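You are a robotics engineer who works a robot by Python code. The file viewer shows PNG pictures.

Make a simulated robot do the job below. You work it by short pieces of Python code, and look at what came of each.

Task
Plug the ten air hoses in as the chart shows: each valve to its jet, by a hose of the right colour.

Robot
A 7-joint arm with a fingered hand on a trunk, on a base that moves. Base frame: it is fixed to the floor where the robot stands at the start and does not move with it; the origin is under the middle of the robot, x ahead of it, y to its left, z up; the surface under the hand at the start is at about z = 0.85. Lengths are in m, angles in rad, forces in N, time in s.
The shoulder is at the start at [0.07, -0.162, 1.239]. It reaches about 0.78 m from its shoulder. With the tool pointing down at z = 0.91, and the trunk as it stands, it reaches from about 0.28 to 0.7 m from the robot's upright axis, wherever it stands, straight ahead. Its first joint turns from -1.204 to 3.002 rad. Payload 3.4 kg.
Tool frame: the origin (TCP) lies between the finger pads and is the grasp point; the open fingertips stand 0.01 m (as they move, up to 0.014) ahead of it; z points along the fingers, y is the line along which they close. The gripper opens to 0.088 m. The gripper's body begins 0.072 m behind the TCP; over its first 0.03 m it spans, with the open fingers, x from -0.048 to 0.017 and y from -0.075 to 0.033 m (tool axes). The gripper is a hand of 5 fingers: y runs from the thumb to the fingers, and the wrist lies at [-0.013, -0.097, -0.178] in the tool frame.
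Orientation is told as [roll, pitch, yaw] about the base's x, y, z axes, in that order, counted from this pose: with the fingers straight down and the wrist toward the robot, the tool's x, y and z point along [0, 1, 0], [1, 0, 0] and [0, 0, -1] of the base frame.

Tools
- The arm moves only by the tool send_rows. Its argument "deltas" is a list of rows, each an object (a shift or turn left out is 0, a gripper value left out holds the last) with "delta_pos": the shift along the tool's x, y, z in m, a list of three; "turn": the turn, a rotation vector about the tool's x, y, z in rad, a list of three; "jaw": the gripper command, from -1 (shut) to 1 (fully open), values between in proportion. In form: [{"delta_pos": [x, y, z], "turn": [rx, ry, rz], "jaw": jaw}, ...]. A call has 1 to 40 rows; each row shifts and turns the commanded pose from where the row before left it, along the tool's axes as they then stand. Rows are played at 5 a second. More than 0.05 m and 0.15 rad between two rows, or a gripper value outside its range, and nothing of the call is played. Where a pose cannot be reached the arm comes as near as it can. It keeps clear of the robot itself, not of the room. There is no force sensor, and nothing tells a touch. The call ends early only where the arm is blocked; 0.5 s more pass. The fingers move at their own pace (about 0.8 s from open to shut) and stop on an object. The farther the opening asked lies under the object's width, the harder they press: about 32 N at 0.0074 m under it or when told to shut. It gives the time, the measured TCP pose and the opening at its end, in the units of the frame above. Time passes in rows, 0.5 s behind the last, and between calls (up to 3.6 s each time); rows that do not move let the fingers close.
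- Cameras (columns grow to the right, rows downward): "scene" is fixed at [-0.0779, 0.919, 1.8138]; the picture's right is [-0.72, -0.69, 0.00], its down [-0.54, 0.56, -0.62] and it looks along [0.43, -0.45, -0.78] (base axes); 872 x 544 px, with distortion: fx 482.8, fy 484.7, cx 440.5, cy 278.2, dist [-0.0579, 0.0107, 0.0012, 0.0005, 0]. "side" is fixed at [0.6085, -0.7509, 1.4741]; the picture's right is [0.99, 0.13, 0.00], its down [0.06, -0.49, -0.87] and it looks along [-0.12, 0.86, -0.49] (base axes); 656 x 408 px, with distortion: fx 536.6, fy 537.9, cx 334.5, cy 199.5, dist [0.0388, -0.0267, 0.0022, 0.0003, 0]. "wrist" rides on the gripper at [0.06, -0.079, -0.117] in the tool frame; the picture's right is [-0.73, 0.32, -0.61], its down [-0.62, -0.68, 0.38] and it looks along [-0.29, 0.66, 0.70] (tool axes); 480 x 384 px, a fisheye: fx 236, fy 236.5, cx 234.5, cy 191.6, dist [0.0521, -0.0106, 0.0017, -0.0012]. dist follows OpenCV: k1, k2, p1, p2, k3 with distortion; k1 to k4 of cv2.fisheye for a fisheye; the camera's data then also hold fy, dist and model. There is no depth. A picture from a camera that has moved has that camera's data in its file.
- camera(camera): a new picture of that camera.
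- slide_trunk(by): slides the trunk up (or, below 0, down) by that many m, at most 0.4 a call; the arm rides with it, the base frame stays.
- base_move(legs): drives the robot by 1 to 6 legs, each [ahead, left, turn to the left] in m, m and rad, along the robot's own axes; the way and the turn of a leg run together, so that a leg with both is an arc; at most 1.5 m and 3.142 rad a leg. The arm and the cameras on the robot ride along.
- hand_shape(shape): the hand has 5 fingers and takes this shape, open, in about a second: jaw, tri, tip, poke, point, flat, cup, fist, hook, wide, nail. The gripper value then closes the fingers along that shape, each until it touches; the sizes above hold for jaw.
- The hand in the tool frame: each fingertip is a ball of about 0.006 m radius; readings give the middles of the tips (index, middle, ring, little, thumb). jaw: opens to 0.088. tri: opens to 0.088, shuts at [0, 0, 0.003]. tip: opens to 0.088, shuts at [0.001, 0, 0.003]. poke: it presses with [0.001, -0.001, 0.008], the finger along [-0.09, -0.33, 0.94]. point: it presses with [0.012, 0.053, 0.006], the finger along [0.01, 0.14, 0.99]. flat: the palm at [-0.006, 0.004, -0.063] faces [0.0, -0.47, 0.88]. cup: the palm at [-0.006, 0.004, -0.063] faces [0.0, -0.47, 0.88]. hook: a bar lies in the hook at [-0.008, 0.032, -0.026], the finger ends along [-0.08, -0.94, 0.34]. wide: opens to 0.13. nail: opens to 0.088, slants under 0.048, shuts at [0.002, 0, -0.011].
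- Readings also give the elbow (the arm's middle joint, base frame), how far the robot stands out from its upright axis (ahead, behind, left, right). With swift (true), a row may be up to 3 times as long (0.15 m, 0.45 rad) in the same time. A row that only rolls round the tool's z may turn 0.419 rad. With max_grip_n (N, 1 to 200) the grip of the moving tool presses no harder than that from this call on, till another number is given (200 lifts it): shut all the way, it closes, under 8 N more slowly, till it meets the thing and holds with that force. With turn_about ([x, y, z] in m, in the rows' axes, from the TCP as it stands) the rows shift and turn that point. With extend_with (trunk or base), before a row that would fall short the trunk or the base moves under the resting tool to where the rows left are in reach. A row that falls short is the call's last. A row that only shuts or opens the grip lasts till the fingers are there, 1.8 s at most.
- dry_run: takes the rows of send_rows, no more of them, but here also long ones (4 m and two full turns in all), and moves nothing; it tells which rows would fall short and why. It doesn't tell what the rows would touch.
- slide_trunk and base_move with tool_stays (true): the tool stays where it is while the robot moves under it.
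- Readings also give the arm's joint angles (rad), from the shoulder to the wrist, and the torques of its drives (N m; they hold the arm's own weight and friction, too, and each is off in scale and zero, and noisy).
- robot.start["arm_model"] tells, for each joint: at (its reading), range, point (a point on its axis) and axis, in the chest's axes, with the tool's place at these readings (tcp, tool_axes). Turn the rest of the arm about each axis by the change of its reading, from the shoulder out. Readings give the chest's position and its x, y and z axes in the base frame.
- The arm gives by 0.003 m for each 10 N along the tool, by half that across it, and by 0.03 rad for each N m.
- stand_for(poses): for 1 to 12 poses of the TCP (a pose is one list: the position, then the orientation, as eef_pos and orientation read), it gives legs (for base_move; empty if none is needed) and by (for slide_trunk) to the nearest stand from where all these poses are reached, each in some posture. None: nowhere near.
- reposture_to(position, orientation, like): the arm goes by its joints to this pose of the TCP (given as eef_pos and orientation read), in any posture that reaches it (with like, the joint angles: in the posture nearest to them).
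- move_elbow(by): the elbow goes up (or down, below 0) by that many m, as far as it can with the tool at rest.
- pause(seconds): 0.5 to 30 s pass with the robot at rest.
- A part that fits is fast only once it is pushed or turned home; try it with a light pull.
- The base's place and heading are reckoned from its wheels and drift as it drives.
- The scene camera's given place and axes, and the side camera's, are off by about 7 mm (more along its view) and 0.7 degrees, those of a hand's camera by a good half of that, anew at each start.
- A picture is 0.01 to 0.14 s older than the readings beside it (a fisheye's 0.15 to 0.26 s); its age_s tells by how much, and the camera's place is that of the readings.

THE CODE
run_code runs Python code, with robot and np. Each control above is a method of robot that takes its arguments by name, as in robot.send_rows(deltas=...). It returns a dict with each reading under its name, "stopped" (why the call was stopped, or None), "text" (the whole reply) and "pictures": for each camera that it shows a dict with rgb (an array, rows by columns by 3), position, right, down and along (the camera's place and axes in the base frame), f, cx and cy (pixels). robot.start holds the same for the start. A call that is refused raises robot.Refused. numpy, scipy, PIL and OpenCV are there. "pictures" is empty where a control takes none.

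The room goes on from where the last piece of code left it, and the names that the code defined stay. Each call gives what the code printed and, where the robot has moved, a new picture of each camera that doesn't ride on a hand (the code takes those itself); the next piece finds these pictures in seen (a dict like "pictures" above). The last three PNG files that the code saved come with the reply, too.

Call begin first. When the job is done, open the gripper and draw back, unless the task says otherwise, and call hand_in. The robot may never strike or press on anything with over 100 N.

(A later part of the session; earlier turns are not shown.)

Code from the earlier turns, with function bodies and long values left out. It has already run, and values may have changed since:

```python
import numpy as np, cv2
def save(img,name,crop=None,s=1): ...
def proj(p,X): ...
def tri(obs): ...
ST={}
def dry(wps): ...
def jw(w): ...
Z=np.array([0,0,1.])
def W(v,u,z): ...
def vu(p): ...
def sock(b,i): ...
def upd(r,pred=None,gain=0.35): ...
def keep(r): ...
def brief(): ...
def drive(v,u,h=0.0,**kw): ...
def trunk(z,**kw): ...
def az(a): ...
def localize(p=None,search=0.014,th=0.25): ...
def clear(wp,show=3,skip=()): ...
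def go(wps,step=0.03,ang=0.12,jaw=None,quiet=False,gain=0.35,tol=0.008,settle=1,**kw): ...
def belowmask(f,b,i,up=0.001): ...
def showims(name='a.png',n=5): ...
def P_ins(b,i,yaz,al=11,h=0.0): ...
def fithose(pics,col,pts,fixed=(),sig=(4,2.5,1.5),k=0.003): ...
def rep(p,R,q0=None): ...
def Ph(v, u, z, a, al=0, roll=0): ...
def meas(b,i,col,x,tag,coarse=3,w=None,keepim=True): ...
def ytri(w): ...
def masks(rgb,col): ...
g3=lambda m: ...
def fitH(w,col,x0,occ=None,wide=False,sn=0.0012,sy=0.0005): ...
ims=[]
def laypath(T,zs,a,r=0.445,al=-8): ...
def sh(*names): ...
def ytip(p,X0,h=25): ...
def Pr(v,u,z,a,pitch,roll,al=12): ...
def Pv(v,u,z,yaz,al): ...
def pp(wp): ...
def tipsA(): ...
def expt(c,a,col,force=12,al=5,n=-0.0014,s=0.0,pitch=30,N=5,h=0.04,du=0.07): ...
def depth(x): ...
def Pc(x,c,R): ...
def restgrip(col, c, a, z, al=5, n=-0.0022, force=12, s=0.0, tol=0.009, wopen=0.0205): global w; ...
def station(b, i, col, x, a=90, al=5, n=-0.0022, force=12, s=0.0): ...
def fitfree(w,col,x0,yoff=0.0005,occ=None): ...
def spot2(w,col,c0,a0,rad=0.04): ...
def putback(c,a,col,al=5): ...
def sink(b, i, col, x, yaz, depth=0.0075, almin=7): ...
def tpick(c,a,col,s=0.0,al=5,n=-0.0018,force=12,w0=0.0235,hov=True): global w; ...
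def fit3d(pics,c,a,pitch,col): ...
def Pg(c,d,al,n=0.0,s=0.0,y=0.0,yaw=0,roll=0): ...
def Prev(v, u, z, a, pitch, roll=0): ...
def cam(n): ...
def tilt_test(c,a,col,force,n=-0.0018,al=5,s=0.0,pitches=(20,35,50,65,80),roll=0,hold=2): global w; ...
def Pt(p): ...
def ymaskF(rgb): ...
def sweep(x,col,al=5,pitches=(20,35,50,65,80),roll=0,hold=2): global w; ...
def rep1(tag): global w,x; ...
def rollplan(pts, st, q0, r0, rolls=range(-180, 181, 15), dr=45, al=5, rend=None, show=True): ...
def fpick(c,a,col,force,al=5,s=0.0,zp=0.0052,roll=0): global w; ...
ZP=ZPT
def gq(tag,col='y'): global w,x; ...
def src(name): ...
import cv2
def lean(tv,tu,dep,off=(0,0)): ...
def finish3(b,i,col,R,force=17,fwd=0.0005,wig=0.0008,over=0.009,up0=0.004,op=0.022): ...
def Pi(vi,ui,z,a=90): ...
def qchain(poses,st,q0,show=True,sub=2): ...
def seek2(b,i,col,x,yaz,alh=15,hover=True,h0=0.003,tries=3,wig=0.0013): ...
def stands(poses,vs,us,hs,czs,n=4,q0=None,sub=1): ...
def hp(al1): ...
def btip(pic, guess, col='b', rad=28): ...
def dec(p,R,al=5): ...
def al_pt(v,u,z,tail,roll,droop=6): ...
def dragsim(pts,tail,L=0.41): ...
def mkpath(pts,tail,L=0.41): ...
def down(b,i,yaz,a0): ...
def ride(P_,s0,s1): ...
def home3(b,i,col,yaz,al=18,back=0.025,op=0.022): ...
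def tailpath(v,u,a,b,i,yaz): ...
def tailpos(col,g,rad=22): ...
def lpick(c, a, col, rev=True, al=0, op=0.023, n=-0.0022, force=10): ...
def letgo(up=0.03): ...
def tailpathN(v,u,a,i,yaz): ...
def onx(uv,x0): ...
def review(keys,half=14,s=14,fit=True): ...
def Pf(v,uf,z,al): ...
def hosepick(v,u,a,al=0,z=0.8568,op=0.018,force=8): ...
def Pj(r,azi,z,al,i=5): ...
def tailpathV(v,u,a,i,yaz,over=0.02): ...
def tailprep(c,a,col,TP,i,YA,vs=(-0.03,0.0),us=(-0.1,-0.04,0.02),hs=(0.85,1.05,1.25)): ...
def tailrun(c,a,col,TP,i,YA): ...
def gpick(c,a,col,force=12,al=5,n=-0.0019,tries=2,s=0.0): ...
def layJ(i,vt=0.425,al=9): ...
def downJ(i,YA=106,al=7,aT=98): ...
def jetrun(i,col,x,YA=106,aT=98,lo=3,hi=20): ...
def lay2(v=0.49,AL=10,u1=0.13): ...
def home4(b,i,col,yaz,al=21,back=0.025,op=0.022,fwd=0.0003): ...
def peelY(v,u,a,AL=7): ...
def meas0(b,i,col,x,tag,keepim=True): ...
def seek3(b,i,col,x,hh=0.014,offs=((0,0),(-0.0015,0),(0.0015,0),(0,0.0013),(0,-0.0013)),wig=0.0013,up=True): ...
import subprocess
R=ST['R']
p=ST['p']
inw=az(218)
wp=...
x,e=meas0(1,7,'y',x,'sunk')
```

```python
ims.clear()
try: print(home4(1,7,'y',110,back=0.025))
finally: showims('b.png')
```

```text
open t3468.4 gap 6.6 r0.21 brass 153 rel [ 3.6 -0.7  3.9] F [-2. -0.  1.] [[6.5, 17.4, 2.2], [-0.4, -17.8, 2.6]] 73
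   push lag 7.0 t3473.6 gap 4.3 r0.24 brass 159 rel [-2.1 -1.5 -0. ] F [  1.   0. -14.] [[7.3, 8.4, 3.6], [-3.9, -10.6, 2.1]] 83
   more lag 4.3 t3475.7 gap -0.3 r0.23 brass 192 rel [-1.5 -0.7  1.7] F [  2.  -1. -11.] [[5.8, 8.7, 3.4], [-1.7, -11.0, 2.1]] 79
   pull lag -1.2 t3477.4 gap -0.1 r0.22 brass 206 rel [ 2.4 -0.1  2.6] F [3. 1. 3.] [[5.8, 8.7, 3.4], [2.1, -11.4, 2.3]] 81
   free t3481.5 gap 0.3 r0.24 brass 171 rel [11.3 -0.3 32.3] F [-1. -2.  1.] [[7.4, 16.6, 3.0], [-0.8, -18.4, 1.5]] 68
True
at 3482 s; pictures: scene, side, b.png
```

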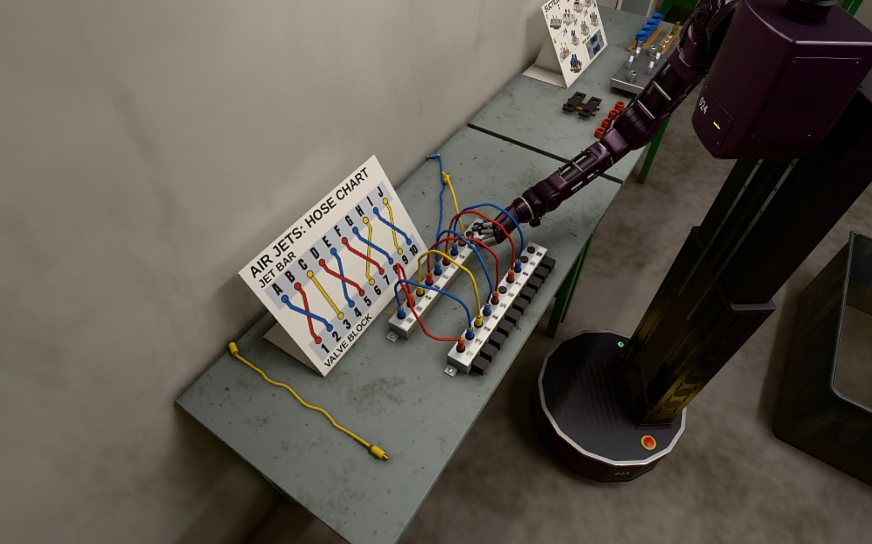

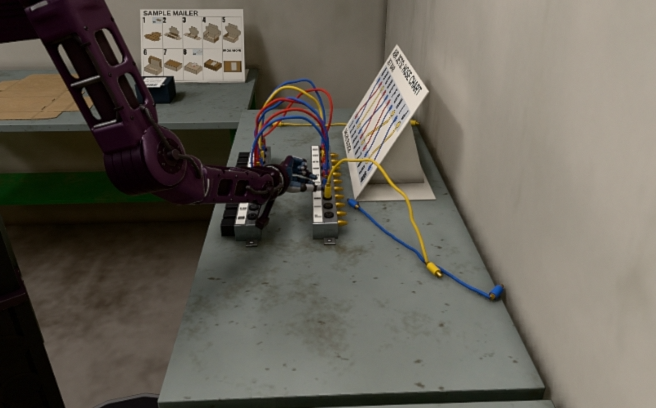

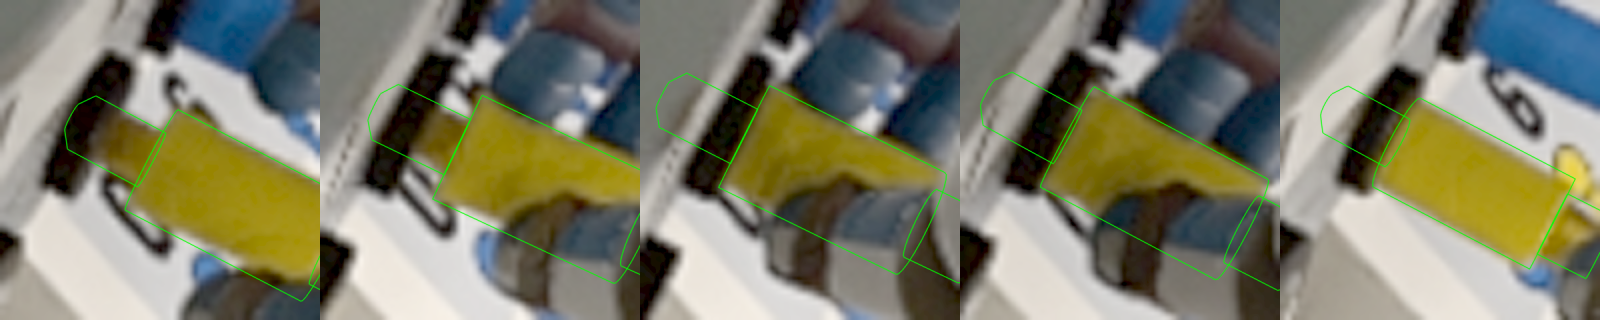

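```python
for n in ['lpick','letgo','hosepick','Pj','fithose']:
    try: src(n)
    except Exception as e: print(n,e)
wp=[Pv(0.46,0.15,0.96,110,22),Pv(0.44,0.08,1.02,112,25),Pv(0.47,0.0,1.06,110,40)]
clear([(ST['p'],ST['R'])]+wp,3); t=dry(wp); print(t.split('fingertips')[0]); assert t.startswith('every')
go(wp,step=0.015,quiet=True,settle=3)
w=cam('wrist'); save(w['rgb'],'a.png',None,2)
sc=cam('scene'); sd=cam('side'); r_=fit3d([sc,sd],W(0.675,-0.02,ZP),315,0,'y')
save(cv2.resize(sd['rgb'][140:320,320:520],None,fx=4,fy=4,interpolation=cv2.INTER_CUBIC),'b.png')
```

```text
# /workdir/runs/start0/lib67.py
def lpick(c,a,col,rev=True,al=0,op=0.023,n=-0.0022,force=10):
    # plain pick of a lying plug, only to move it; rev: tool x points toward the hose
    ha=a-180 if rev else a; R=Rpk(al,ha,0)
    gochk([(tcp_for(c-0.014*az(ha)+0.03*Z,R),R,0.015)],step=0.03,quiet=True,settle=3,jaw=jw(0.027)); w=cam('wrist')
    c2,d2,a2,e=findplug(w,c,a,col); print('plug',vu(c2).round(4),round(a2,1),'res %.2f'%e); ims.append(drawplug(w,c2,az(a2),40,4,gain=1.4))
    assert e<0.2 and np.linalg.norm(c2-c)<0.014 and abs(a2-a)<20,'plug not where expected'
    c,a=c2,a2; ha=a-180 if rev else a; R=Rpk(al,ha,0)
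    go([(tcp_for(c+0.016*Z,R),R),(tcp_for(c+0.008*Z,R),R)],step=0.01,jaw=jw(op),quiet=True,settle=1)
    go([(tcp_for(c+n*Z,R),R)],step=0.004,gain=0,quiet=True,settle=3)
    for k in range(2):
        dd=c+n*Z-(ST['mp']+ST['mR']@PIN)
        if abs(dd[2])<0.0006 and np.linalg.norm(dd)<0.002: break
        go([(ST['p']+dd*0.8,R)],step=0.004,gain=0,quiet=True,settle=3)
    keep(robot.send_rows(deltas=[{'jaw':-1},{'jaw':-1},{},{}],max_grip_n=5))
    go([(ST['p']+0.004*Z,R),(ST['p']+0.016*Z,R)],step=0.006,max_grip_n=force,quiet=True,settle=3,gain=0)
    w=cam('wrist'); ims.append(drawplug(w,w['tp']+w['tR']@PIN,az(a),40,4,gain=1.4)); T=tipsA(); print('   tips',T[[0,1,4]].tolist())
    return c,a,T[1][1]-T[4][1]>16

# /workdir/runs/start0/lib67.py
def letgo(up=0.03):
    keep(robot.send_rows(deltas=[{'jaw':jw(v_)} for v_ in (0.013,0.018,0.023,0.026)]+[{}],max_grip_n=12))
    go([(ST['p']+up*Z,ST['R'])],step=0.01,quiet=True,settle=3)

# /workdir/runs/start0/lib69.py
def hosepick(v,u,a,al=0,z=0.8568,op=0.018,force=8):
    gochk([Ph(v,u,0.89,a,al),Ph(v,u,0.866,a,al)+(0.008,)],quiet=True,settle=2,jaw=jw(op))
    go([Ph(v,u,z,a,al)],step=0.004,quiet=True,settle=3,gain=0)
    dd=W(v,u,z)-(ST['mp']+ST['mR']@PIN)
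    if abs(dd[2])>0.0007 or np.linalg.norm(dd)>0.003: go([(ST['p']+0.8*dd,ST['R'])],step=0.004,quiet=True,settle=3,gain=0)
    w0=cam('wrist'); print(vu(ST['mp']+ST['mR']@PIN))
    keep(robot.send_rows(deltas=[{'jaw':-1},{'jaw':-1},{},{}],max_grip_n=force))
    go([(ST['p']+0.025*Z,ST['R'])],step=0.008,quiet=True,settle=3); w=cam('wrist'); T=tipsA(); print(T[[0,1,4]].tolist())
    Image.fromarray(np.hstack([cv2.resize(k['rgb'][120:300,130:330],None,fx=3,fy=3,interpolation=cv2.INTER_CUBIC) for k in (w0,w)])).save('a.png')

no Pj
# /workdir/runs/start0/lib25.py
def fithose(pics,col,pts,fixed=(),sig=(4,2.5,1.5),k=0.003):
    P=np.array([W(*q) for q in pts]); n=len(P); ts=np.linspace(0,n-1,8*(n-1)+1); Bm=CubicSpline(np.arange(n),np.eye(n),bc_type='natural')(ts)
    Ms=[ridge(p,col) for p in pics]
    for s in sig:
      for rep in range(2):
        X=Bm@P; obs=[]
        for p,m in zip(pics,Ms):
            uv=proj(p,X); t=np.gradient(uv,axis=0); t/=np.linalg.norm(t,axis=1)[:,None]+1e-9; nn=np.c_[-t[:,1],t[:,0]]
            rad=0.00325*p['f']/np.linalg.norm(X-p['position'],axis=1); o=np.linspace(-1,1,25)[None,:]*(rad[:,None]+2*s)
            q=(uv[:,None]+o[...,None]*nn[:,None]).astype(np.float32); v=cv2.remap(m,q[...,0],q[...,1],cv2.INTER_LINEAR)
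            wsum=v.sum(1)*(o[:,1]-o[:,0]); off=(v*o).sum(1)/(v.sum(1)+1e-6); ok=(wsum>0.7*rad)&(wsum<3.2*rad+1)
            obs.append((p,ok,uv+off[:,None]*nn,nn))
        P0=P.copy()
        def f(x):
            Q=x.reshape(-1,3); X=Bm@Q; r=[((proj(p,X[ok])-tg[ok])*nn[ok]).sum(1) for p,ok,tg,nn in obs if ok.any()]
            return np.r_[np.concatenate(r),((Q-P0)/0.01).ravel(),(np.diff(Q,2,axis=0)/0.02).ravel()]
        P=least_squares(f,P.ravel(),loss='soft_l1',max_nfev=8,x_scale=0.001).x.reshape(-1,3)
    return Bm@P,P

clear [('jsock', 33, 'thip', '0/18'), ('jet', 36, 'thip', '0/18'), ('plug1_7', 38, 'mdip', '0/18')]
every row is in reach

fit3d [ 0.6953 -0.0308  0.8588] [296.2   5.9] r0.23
at 3486 s; pictures: scene, side, a.png, b.png
```

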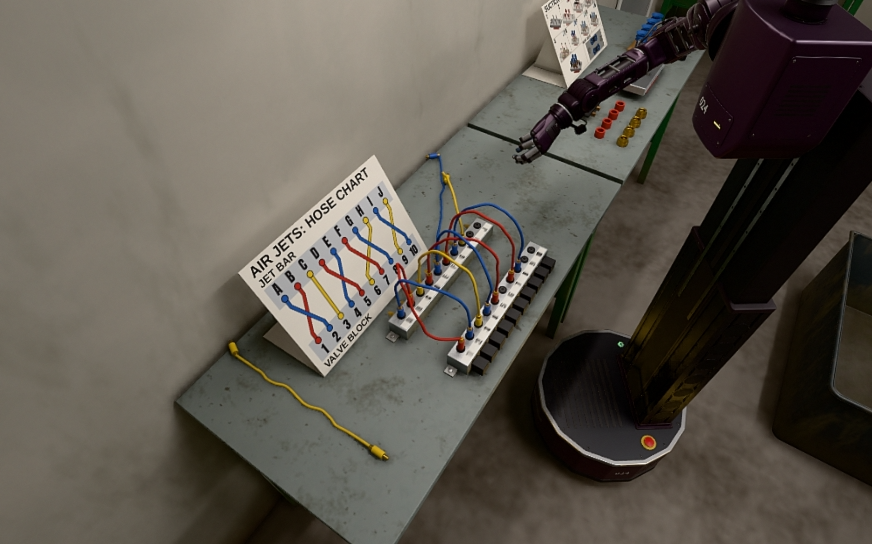

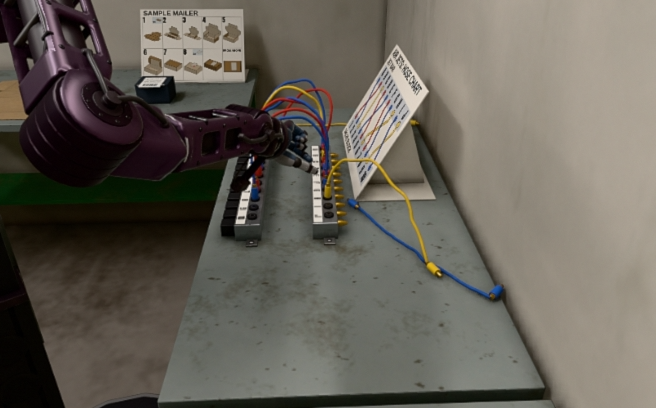

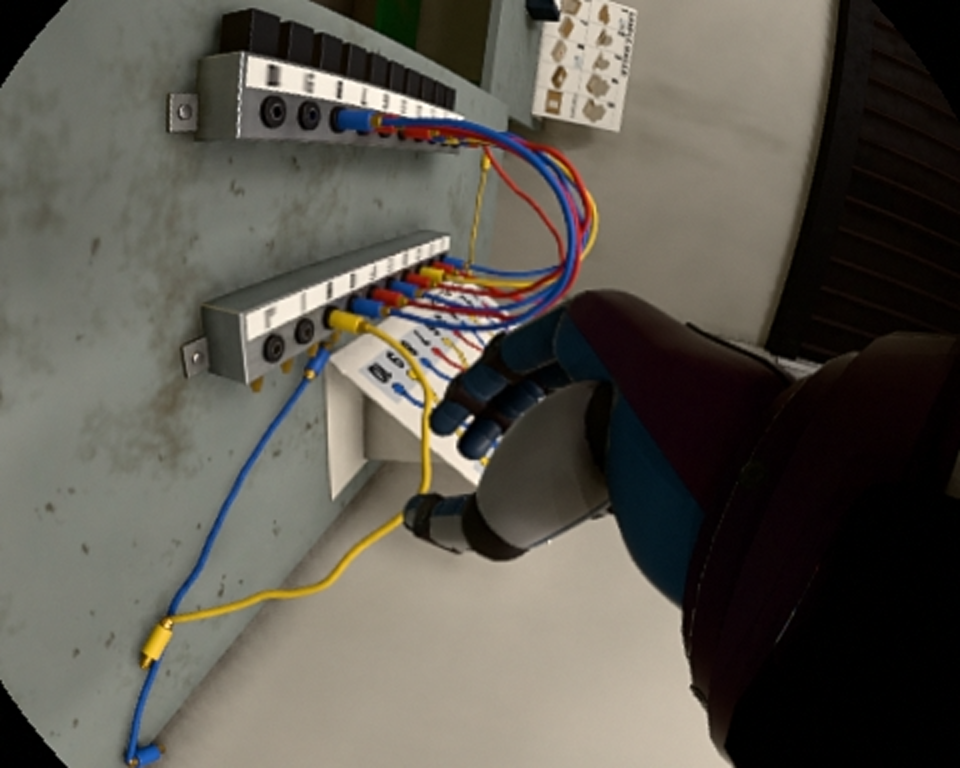

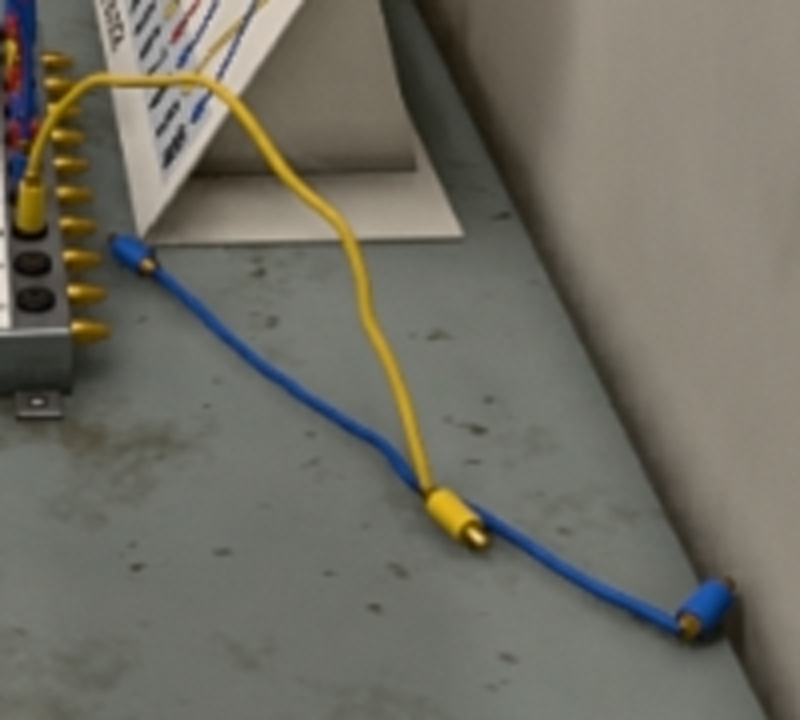

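```python
w=cam('wrist'); sc=cam('scene'); sd=cam('side')
def tri2(pw,ps): return tri([(w,np.array(pw,float)),(sd,np.array(ps,float))])
pts=[]
for pw,ps in [((85,311),(427.5,262.5)),((120,301),(421,238)),((163,292),(411,215)),((200,260),(395,188)),((213,232),(378,163))]:
    X,e=tri2(pw,ps); print(vu(X).round(3),np.abs(e).max().round(1)); pts.append(tuple(vu(X)))
X,P=fithose([w,sd,sc],'y',pts)
s=np.r_[0,np.cumsum(np.linalg.norm(np.diff(X,axis=0),axis=1))]
for q in (0,0.02,0.035,0.05,0.07,0.1):
    k=np.argmin(abs(s-q)); d=vu(X[min(k+1,len(X)-1)]-X[max(k-1,0)]); d/=np.linalg.norm(d); print(q,vu(X[k]).round(4),'az %.0f el %.0f'%(np.degrees(np.arctan2(d[1],d[0])),np.degrees(np.arcsin(d[2]))))
L=[]
for p_,box in ((w,(50,220,250,350)),(sd,(340,150,460,290)),(sc,(425,160,485,240))):
    im=cv2.resize(p_['rgb'],None,fx=4,fy=4,interpolation=cv2.INTER_CUBIC)
    for uv in proj(p_,X): cv2.circle(im,tuple(np.round(uv*4+1.5).astype(int)),2,(255,0,0),-1)
    im=im[box[1]*4:box[3]*4,box[0]*4:box[2]*4]; L.append(cv2.resize(im,(int(im.shape[1]*520/im.shape[0]),520)))
save(np.hstack(L),'a.png'); HX=X; Hs=s
```

```text
[ 0.689 -0.017  0.862] 0.1
[0.683 0.025 0.896] 3.2
[0.665 0.058 0.944] 11.4
[0.637 0.119 0.976] 12.7
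[0.611 0.174 0.99 ] 3.2
0 [ 0.6844 -0.0064  0.8737] az 119 el 50
0.02 [0.6772 0.0064 0.8914] az 119 el 50
0.035 [0.6738 0.0126 0.9   ] az 119 el 51
0.05 [0.6675 0.0239 0.9161] az 118 el 52
0.07 [0.6626 0.0332 0.9299] az 117 el 54
0.1 [0.6567 0.0461 0.9521] az 117 el 55
at 3486 s; pictures: a.png
```

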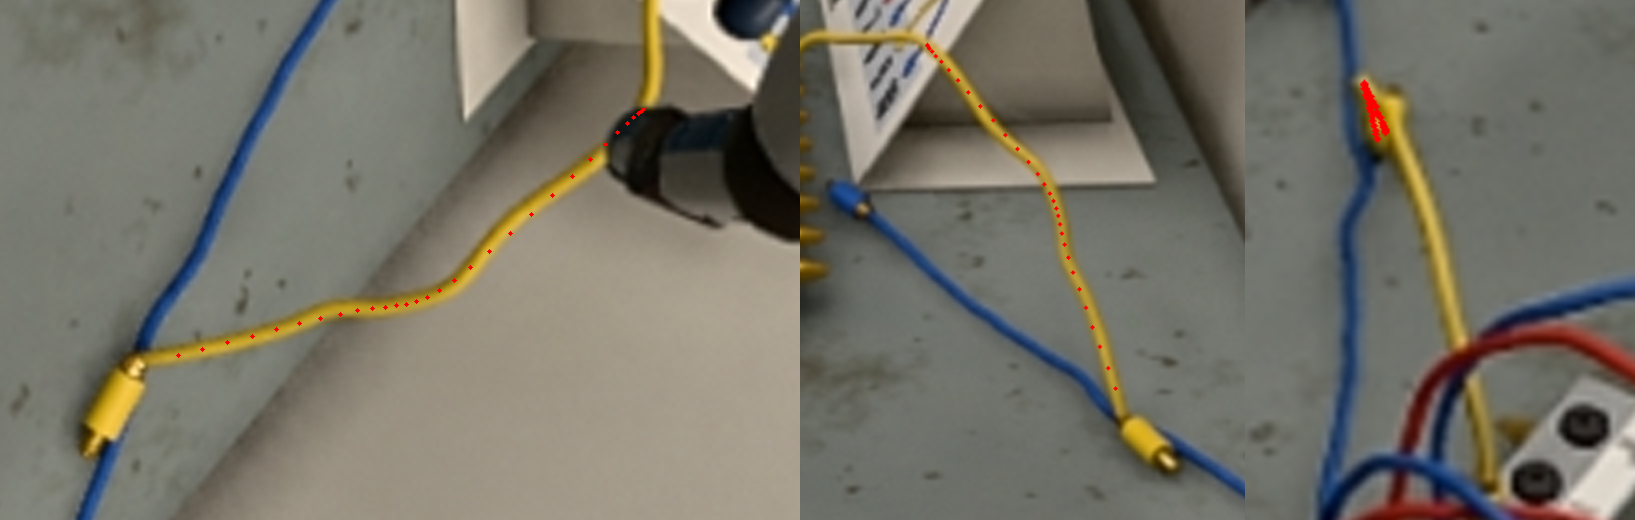

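```python
def Pq(r,azi,z,a,al,i):
    s=vu(sock(1,i)); return Ph(s[0]+r*np.cos(np.radians(azi)),s[1]+r*np.sin(np.radians(azi)),z,a,al)
g0=(0.676,0.008,0.894)
MV=[Ph(*g0,119,40),Ph(0.672,0.004,0.945,119,40),Pq(0.275,290,0.95,108,40,7),Pq(0.295,265,0.95,86,38,7),Pq(0.315,245,0.935,66,35,7),Pq(0.29,246,0.90,60,28,7),Pq(0.265,248,0.876,58,20,7)]
for P in MV: dec(*P)
clear(MV,3)
o=stands(MV,(-0.03,0.0,0.03),(-0.1,-0.04,0.02,0.1),(0.0,0.2,0.4,0.6),[1.44,1.34],q0=list(ST['q']),n=5); print(brief())
```

```text
[0.676 0.008 0.894] a 119 pitch -35 roll 0 y [0.87 0.48 0.  ] z [-0.31  0.56 -0.77]
[0.672 0.004 0.945] a 119 pitch -35 roll 0 y [0.87 0.48 0.  ] z [-0.31  0.56 -0.77]
[ 0.598 -0.066  0.95 ] a 108 pitch -35 roll 0 y [0.95 0.31 0.  ] z [-0.2   0.61 -0.77]
[ 0.478 -0.102  0.95 ] a 86 pitch -33 roll -0 y [ 1.   -0.07  0.  ] z [ 0.04  0.61 -0.79]
[ 0.371 -0.093  0.935] a 66 pitch -30 roll 0 y [ 0.91 -0.41  0.  ] z [ 0.23  0.52 -0.82]
[ 0.386 -0.073  0.9  ] a 60 pitch -23 roll 0 y [ 0.87 -0.5   0.  ] z [ 0.23  0.41 -0.88]
[ 0.405 -0.053  0.876] a 58 pitch -15 roll 0 y [ 0.85 -0.53  0.  ] z [ 0.18  0.29 -0.94]
clear [('table', 33, 'thip', '34/34'), ('wall', 65, 'lmcp', '0/34'), ('valve', 122, 'thip', '34/34')]
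[ 0.03 -0.04  0.6   1.34] [0.33, 0.62, 0.91, 0.4, 0.14, 0.25, 0.23] [ 0.7  0.6 -0.5  0.4  1.9 -0.9 -0.7] [-0.5  0.1 -0.1  2.2  2.6  1.1 -1.7]
[0.03 0.02 0.6  1.34] [0.1, 0.52, 0.77, -0.14, 0.04, 0.26, 0.13] [ 0.7  0.7 -0.4  0.2  2.  -1.  -0.9] [-0.7  0.4 -0.1  2.2  2.7  1.1 -1.3]
[0.03 0.02 0.4  1.34] [-0.26, 0.46, 0.87, 0.49, 0.18, 0.18, 0.12] [ 0.7  0.5 -0.6  0.5  1.9 -0.9 -0.7] [-0.5  0.4 -0.2  2.1  2.7  1.2 -1.5]
[ 0.03 -0.04  0.4   1.34] [-0.35, 0.52, 0.93, 0.43, 0.16, 0.29, 0.29] [ 0.8  0.4 -0.4  0.3  1.7 -0.9 -0.7] [-0.4  0.  -0.2  2.1 -0.5 -1.1  1.4]
[0.03 0.1  0.6  1.34] [-0.51, 0.32, 0.63, 0.35, 0.26, 0.32, 0.37] [ 0.5  0.8 -0.3  0.4  2.  -1.1 -0.9] [-0.8  0.   0.4  2.1 -0.  -0.8  1.1]
t3486 vuz[0.4655, -0.0022, 1.0646] w0.0225 q[-0.44, 1.0, -0.16, 2.06, 0.83, -0.28, -1.16] elb[0.24, -0.35, 1.27] base[-0.01, -0.013, 0.597] cz1.439
at 3486 s; pictures: none, as the robot has not moved
```

```python
def Pq(r,azi,z,a,pit,ro,i):
    s=vu(sock(1,i)); return Pr(s[0]+r*np.cos(np.radians(azi)),s[1]+r*np.sin(np.radians(azi)),z,a,pit,ro,0)
for ro in (35,50):
    MV=[Pr(*g0,119,-45,ro,0),Pr(0.672,0.004,0.945,119,-45,ro,0),Pq(0.275,290,0.95,108,-45,ro-10,7),Pq(0.295,265,0.95,86,-42,10,7),Pq(0.315,245,0.935,66,-38,0,7),Pq(0.29,246,0.90,60,-30,0,7),Pq(0.265,248,0.876,58,-20,0,7)]
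    dec(*MV[0]); clear(MV,3)
    o=stands(MV,(-0.04,-0.01,0.02),(-0.2,-0.12,-0.04),(0.2,0.4,0.6,0.8),[1.44,1.34],q0=list(ST['q']),n=4)
```

```text
[0.676 0.008 0.894] a 115 pitch -41 roll 32 y [0.91 0.04 0.41] z [ 0.22  0.78 -0.58]
clear [('table', 33, 'thip', '0/34'), ('wall', 85, 'ipip', '0/34'), ('valve', 122, 'thip', '34/34')]
[-0.01 -0.12  0.6   1.34] [0.22, 0.89, 0.93, 0.46, 0.22, 0.35, 0.22] [ 0.7  0.4 -1.3  0.3  0.8  0.6  1.3] [-0.3 -0.1 -0.1  2.  -0.6 -1.2  1.4]
[ 0.02 -0.04  0.4   1.34] [0.54, 0.78, 0.99, 0.46, 0.2, 0.31, 0.29] [ 0.5  0.2  0.1  0.6  2.  -0.6 -1.2] [-0.4  0.  -0.2  2.1 -0.5 -1.1  1.3]
[-0.01 -0.12  0.8   1.34] [0.61, 1.02, 0.86, 0.4, 0.19, 0.25, 0.23] [ 0.5  0.7 -1.   0.6  1.   0.5  1.1] [-0.4 -0.1  0.1  2.1  2.6  1.2 -1.7]
[-0.01 -0.2   0.8   1.34] [0.38, 0.93, 0.54, 0.21, 0.25, 0.27, 0.18] [ 0.7  0.5 -1.1  0.4  1.   0.5  1. ] [-0.2 -0.2  0.   1.9  2.4  1.2 -1.7]
[0.676 0.008 0.894] a 114 pitch -42 roll 46 y [ 0.82 -0.16  0.54] z [ 0.45  0.77 -0.45]
clear [('table', 9, 'wrist', '0/34'), ('wall', 97, 'ipip', '0/34'), ('valve', 122, 'thip', '34/34')]
[ 0.02 -0.04  0.4   1.34] [0.46, 0.96, 0.98, 0.35, 0.2, 0.21, 0.23] [ 0.6  0.4 -1.1  0.5  0.9  0.7  0.9] [-0.4  0.1 -0.2  2.1  2.6  1.1 -1.8]
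[-0.01 -0.12  0.8   1.34] [0.51, 0.95, 0.85, 0.36, 0.19, 0.25, 0.23] [ 0.4  0.6 -0.7  0.5  1.   0.7  0.8] [-0.4 -0.1  0.1  2.1  2.6  1.2 -1.7]
[ 0.02 -0.04  0.6   1.34] [0.71, 0.95, 0.84, 0.43, 0.18, 0.26, 0.21] [ 0.3  0.6 -0.8  0.7  1.   0.7  0.8] [-0.5  0.1 -0.   2.1  2.7  1.1 -1.7]
[-0.01 -0.04  0.6   1.34] [0.3, 0.91, 0.94, 0.48, 0.21, 0.17, 0.14] [ 0.5  0.5 -0.9  0.3  0.9  0.8  1. ] [-0.4  0.1  0.   2.1  2.7  1.1 -1.7]
at 3486 s; pictures: none, as the robot has not moved
```

```python
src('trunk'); ro=35
MV=[Pr(*g0,119,-45,ro,0),Pr(0.672,0.004,0.945,119,-45,ro,0),Pq(0.275,290,0.95,108,-45,ro-10,7),Pq(0.295,265,0.95,88,-42,10,7),Pq(0.315,245,0.935,70,-38,0,7),Pq(0.29,246,0.90,64,-30,0,7),Pq(0.265,248,0.876,62,-20,0,7)]
Rg=MV[0][1]; pre=(MV[0][0]-0.06*Rg[:,2],Rg)
go([Pv(0.52,-0.06,1.06,100,50)],quiet=True)
upd(robot.slide_trunk(by=-0.10,tool_stays=True)); drive(-0.01,-0.12,0.8,tool_stays=True)
wp=[(MV[0][0]-0.12*Rg[:,2]+0.03*Z,Rg),pre]; t=dry(wp+MV); print(t.split('fingertips')[0]); assert t.startswith('every')
go(wp,step=0.02,quiet=True,settle=3,jaw=jw(0.03))
w=cam('wrist'); sd=cam('side'); sc=cam('scene')
im=cv2.resize(w['rgb'],None,fx=2,fy=2,interpolation=cv2.INTER_CUBIC)
for uv in proj(w,HX): cv2.circle(im,tuple(np.round(uv*2+0.5).astype(int)),2,(255,0,0),-1)
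save(im,'a.png')
```

```text
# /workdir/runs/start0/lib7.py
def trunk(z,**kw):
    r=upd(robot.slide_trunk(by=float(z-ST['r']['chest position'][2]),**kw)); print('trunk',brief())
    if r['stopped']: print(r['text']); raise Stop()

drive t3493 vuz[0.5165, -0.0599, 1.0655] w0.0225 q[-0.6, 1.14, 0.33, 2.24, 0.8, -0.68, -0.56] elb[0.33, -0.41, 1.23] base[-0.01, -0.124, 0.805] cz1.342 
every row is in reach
at 3498 s; pictures: scene, side, a.png
```

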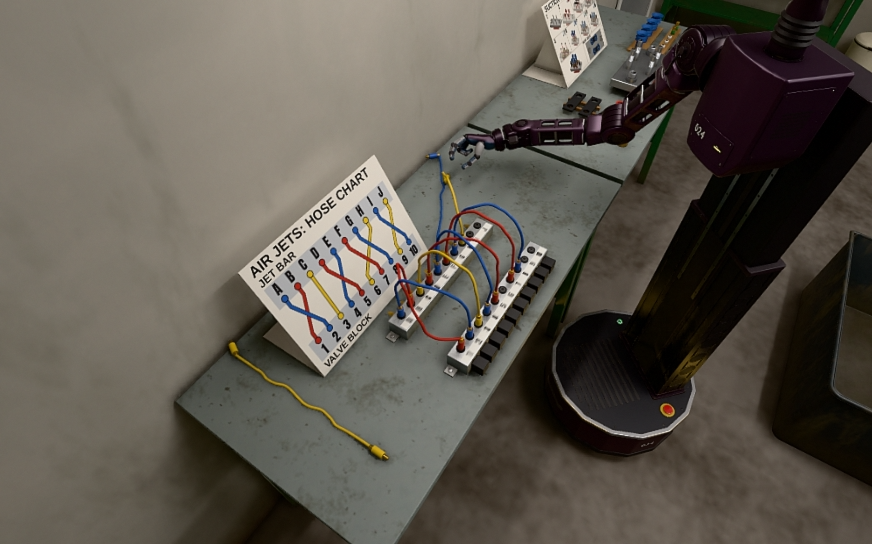

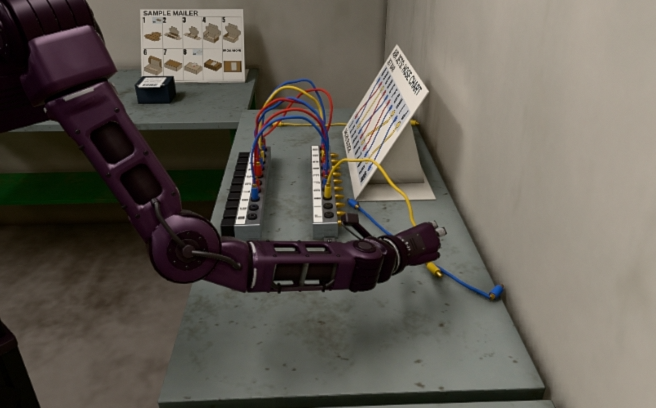

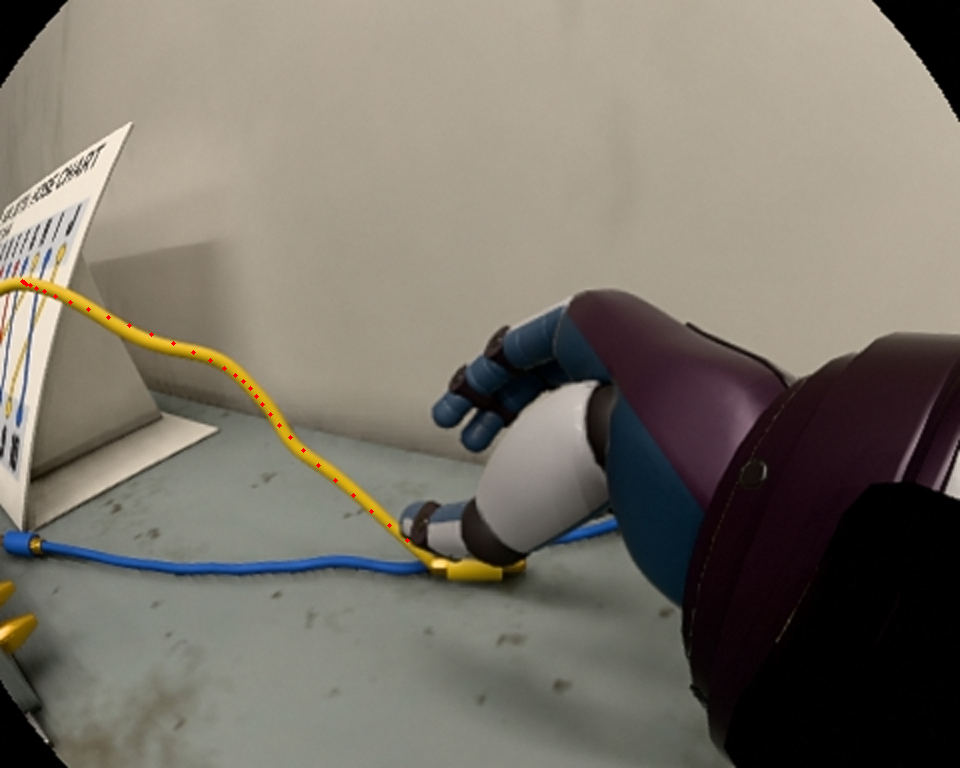

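```python
go([(MV[0][0]+0.002*Rg[:,2],Rg)],step=0.012,quiet=True,settle=3); w0=cam('wrist')
keep(robot.send_rows(deltas=[{'jaw':-1},{'jaw':-1},{},{}],max_grip_n=8))
go([MV[1]],step=0.01,quiet=True,settle=3); w=cam('wrist'); print(tipsA()[[0,1,4]].tolist())
save(np.hstack([cv2.resize(k['rgb'][120:330,130:340],None,fx=3,fy=3,interpolation=cv2.INTER_CUBIC) for k in (w0,w)]),'a.png')
```

```text
[[8.8, 4.2, 4.5], [-5.9, 3.9, 5.6], [0.2, -9.3, 4.4]]
at 3506 s; pictures: scene, side, a.png
```

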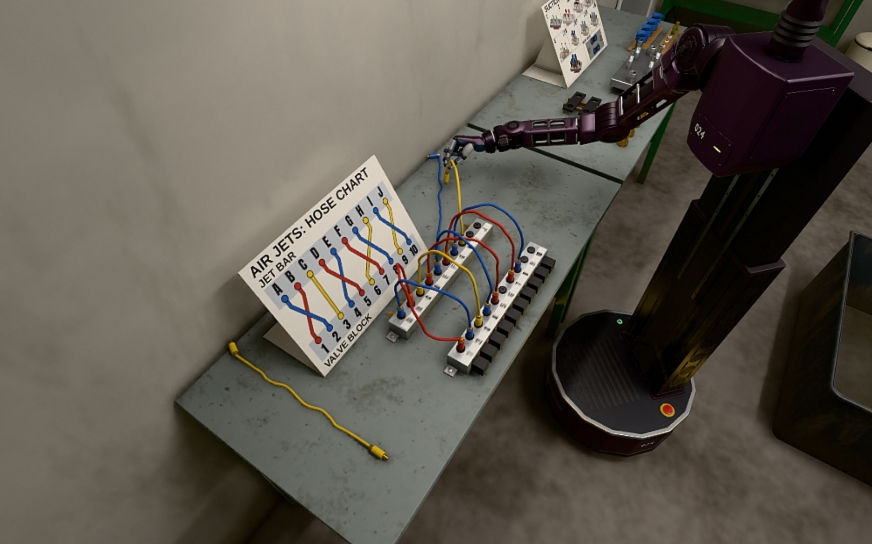

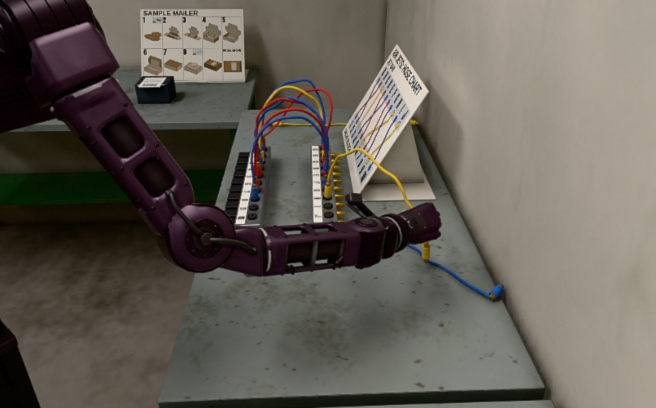

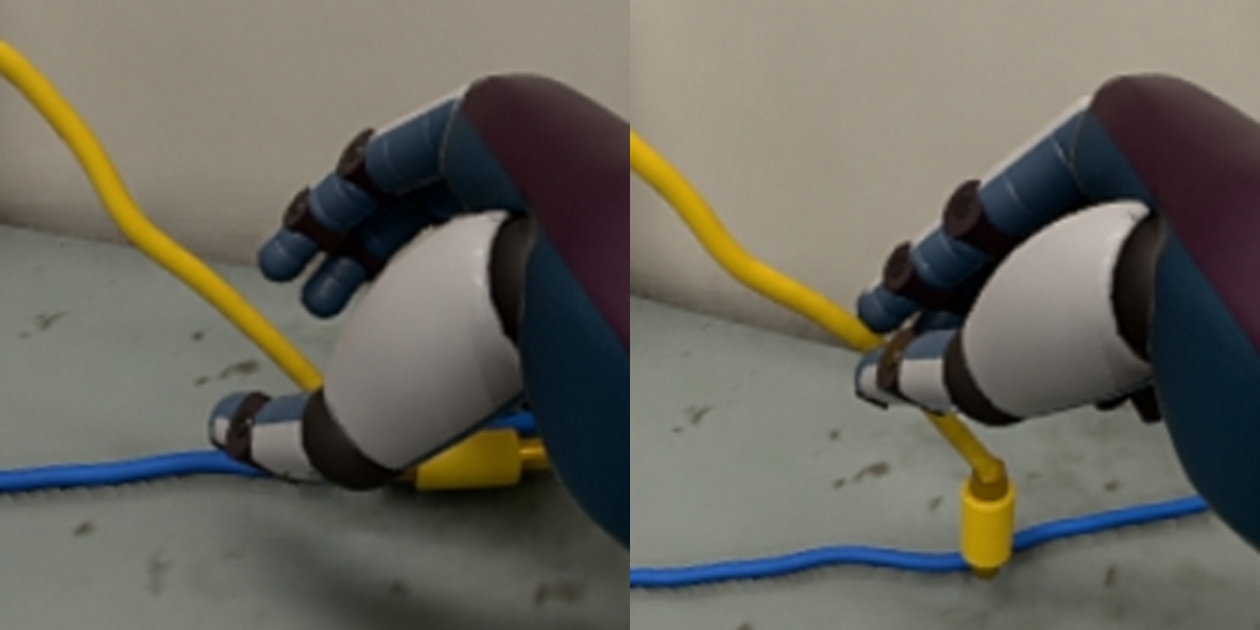

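```python
MV[4:]=[Pq(0.322,245,0.932,70,-38,0,7),Pq(0.30,246,0.912,66,-34,0,7),Pq(0.28,247,0.892,63,-28,0,7),Pq(0.265,248,0.874,62,-20,0,7)]
t=dry(MV[2:]); print(t.split('fingertips')[0]); assert t.startswith('every')
go(MV[2:5],step=0.012,ang=0.06,quiet=True,settle=5); w0=cam('wrist')
go(MV[5:],step=0.006,ang=0.05,quiet=True,settle=3); w=cam('wrist'); print(tipsA()[[0,1,4]].tolist())
save(np.hstack([cv2.resize(k['rgb'][120:330,130:340],None,fx=3,fy=3,interpolation=cv2.INTER_CUBIC) for k in (w0,w)]),'a.png')
```

```text
every row is in reach

[[8.8, 4.2, 4.5], [-6.2, 2.8, 4.9], [0.6, -9.6, 3.8]]
at 3522 s; pictures: scene, side, a.png
```

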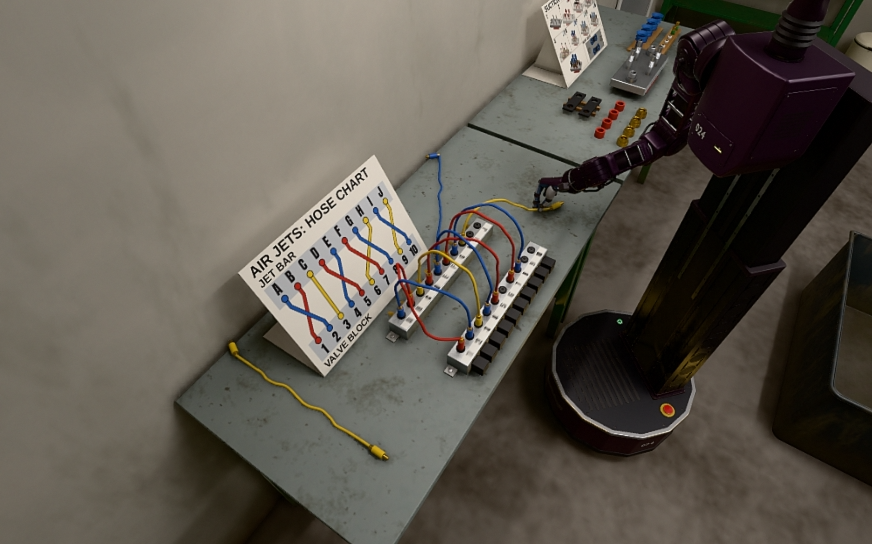

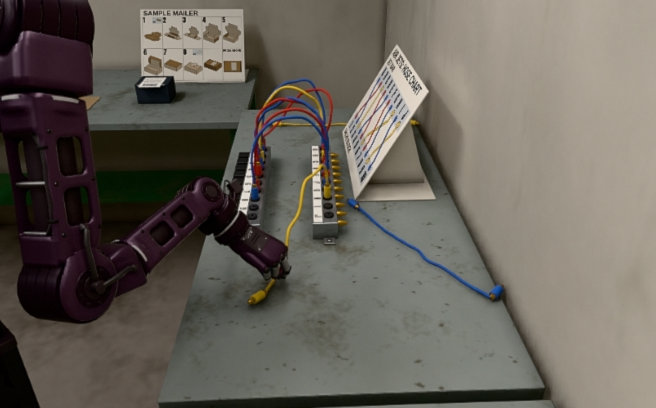

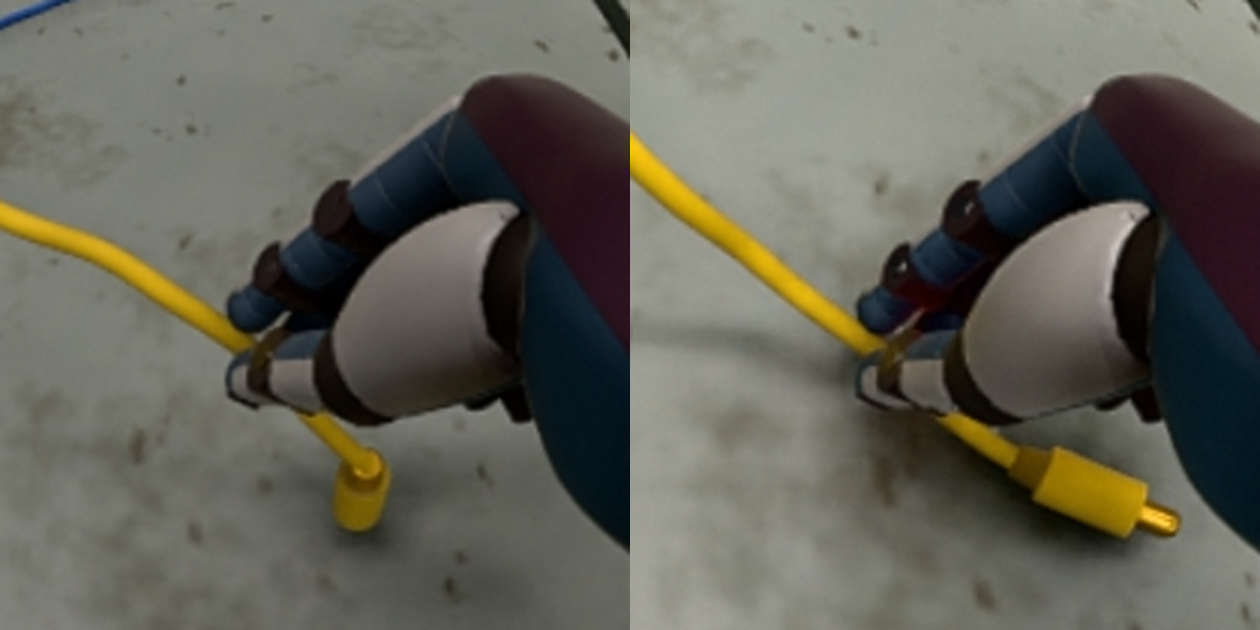

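```python
keep(robot.send_rows(deltas=[{'jaw':jw(v_)} for v_ in (0.004,0.008,0.012,0.018,0.024,0.03,0.04,0.05)]+[{}]*2,max_grip_n=12)); w0=cam('wrist')
R=ST['R']; go([(ST['p']-0.03*R[:,2]+0.006*R[:,1],R),(ST['p']-0.07*R[:,2]+0.02*Z+0.006*R[:,1],R)],step=0.008,quiet=True,settle=5); w=cam('wrist')
save(np.hstack([cv2.resize(k['rgb'][100:384,100:384],None,fx=2.5,fy=2.5,interpolation=cv2.INTER_CUBIC) for k in (w0,w)]),'a.png')
```

```text
t3529 vuz[0.3996, -0.0767, 0.9547] w0.0478 q[-0.43, 0.02, 0.1, 2.37, 2.7, 1.41, -1.85] elb[0.09, -0.26, 1.05] base[-0.01, -0.123, 0.805] cz1.342  err [ 1.   1.5 -8.4] 0.003
out of reach, approached as far as the arm can: row 12 (row 12: the arm would meet the robot's body; short by 0.007 m and 0.0 rad)
Traceback (most recent call last):
  File "code472", line 2, in <module>
    R=ST['R']; go([(ST['p']-0.03*R[:,2]+0.006*R[:,1],R),(ST['p']-0.07*R[:,2]+0.02*Z+0.006*R[:,1],R)],step=0.008,quiet=True,settle=5); w=cam('wrist')
               ~~^^^^^^^^^^^^^^^^^^^^^^^^^^^^^^^^^^^^^^^^^^^^^^^^^^^^^^^^^^^^^^^^^^^^^^^^^^^^^^^^^^^^^^^^^^^^^^^^^^^^^^^^^^^^^^^^^^^
Stop
at 3529 s; pictures: scene, side
```

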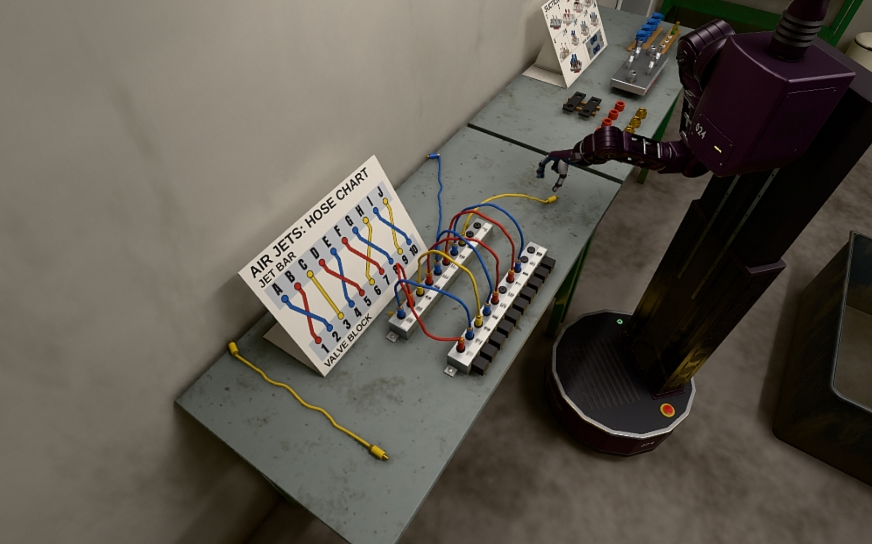

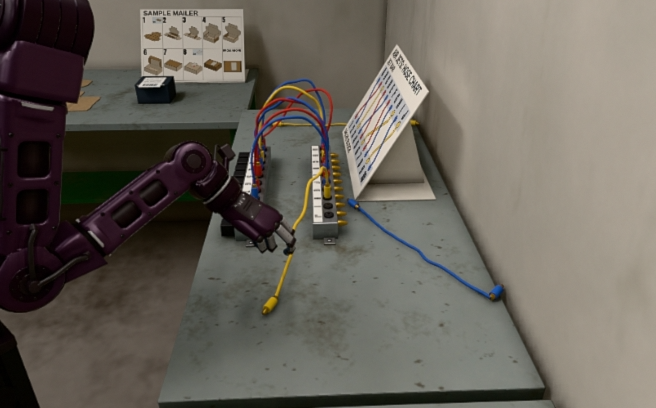

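```python
upd(robot.pause(seconds=0.5)); trunk(1.44)
sc=cam('scene'); sd=cam('side'); c,_,a,pit=fit3d([sc,sd],W(0.392,-0.115,ZP),250,0,'y'); c=W(*vu(c)[:2],ZP); v,u,_=vu(c); YA=92
TP=tailpathN(v,u,a,5,YA)
for P in TP: dec(*P)
full=[Ph(*vu(c),a,5)]+TP+[P_ins(0,5,YA,15,0.01),P_ins(0,5,YA,18,0.0),P_ins(0,5,YA,21,0.0)]; clear(full,4)
o=stands(full,(-0.04,-0.01,0.02),(-0.1,-0.04,0.02),(0.7,0.85,1.05,1.25),[1.44],q0=[0.6,1.0,-1.7,1.0,-0.8,0.9,0.6],n=4); print(brief())
```

```text
trunk t3531 vuz[0.3995, -0.076, 1.0522] w0.0478 q[-0.43, 0.02, 0.1, 2.37, 2.7, 1.42, -1.85] elb[0.09, -0.26, 1.15] base[-0.01, -0.123, 0.805] cz1.439 
fit3d [ 0.3922 -0.1192  0.8595] [244.5   0.5] r0.12
[ 0.389 -0.094  0.905] a 252 pitch 42 roll -0 y [-0.95  0.31 -0.  ] z [ 0.18  0.57 -0.8 ]
[ 0.372 -0.029  0.97 ] a 254 pitch 66 roll -13 y [-0.88  0.47 -0.09] z [ 0.45  0.76 -0.47]
[0.345 0.075 1.   ] a 224 pitch 62 roll -8 y [-0.6   0.8  -0.07] z [ 0.7   0.48 -0.54]
[0.305 0.178 1.02 ] a 200 pitch 62 roll -2 y [-0.32  0.95 -0.01] z [ 0.8   0.26 -0.54]
[0.3   0.238 1.025] a 190 pitch 62 roll -0 y [-0.17  0.98 -0.  ] z [ 0.83  0.15 -0.54]
[0.318 0.268 1.005] a 187 pitch 66 roll -4 y [-0.05  1.   -0.03] z [ 0.87  0.03 -0.48]
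[0.34  0.268 0.97 ] a 186 pitch 72 roll -4 y [-0.04  1.   -0.02] z [ 0.92  0.03 -0.39]
clear [('plug0_6', -1, 'thip', '48/48'), ('plug0_4', 3, 'idip', '48/48'), ('vsock', 11, 'thip', '47/48'), ('valve', 15, 'idip', '47/48')]
[-0.04 -0.04  0.7   1.44] [0.35, 0.47, 0.74, 0.55, 0.51, 0.46, 0.45, 0.48, 0.38, 0.38, 0.41] [ 0.7  0.8 -1.8  0.8 -0.7  1.1  0.6] [ 0.2  0.  -1.   0.9 -1.4 -0.8  0.7]
[-0.04 -0.04  0.85  1.44] [0.41, 0.48, 0.66, 0.53, 0.42, 0.42, 0.47, 0.53, 0.46, 0.47, 0.49] [ 0.5  1.  -1.7  0.8 -0.6  1.   0.5] [ 0.1  0.1 -0.8  1.  -1.5 -0.8  0.7]
[-0.01 -0.04  0.7   1.44] [0.46, 0.57, 0.8, 0.49, 0.48, 0.45, 0.42, 0.45, 0.35, 0.36, 0.38] [ 0.6  0.9 -1.8  1.  -0.8  0.9  0.7] [ 0.2 -0.  -1.   0.9 -1.5 -0.8  0.7]
[-0.04 -0.1   1.05  1.44] [0.48, 0.57, 0.68, 0.52, 0.27, 0.15, 0.16, 0.26, 0.45, 0.46, 0.48] [ 0.4  1.  -1.6  0.9 -0.5  0.9  0.6] [ 0.2  0.1 -0.7  0.9  1.7  0.8 -2.5]
t3531 vuz[0.3995, -0.076, 1.0522] w0.0478 q[-0.43, 0.02, 0.1, 2.37, 2.7, 1.42, -1.85] elb[0.09, -0.26, 1.15] base[-0.01, -0.123, 0.805] cz1.439
at 3531 s; pictures: scene, side
```

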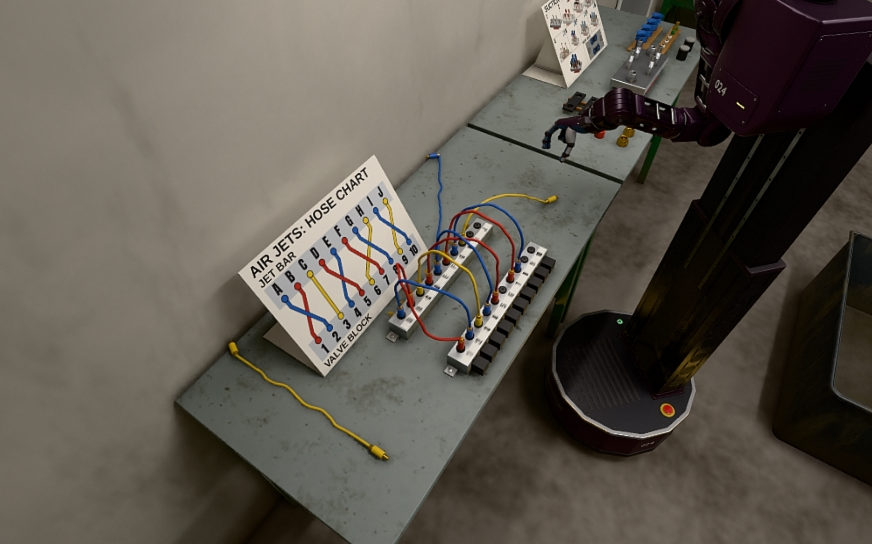

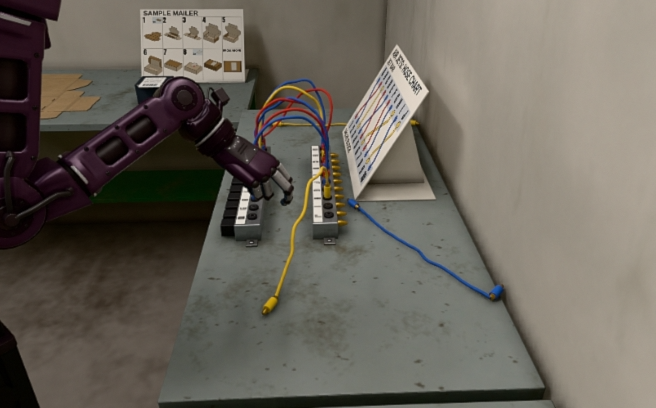

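```python
drive(-0.02,-0.04,0.85,tool_stays=True)
wp=[Ph(0.44,-0.14,1.06,100,5)]; t=dry(wp); print(t.split('fingertips')[0])
if t.startswith('every'): go(wp,quiet=True)
rep(*Ph(v+0.01,u-0.01,1.03,a-10,5),q0=[0.5,1.0,-1.7,0.9,-0.6,1.0,0.5])
go([Ph(v+0.007,u+0.025,0.94,a,5)],quiet=True,settle=3,jaw=jw(0.027))
w=localize(cam('wrist'),0.025); c,d,a,e=spot2(w,'y',c,a,0.04)
t=dry([Ph(*vu(c),a,5)]+TP+[P_ins(0,5,YA,15,0.01)]); print(t.split('fingertips')[0]); save(w['rgb'],'a.png',None,1.5)
```

```text
drive t3533 vuz[0.4009, -0.0773, 1.0514] w0.0478 q[-0.56, 0.09, 0.24, 2.41, 2.85, 1.35, -1.82] elb[0.09, -0.26, 1.17] base[-0.01, -0.077, 0.825] cz1.439 
would fall short: row 1, 2 (row 1: joint 5, 6 at its end (1 is at the shoulder); short by 0.036 m and 0.349 rad; another posture of the arm reaches the last pose; with extend_with the robot looks for a place from which the rows are in reach)

like [ 0.77  1.49 -1.6   1.73 -0.95  0.91  1.22] 0.5
repost t3537 vuz[0.4023, -0.1292, 1.0333] w0.0479 q[0.54, 1.5, -1.35, 1.74, -0.98, 0.92, 1.25] elb[0.4, -0.32, 1.4] base[-0.01, -0.077, 0.825] cz1.439 
localize: too few sockets 0
spot [ 0.3942 -0.1212  0.8578] 243.9 r0.10 1570
every row is in reach
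at 3539 s; pictures: scene, side, a.png
```

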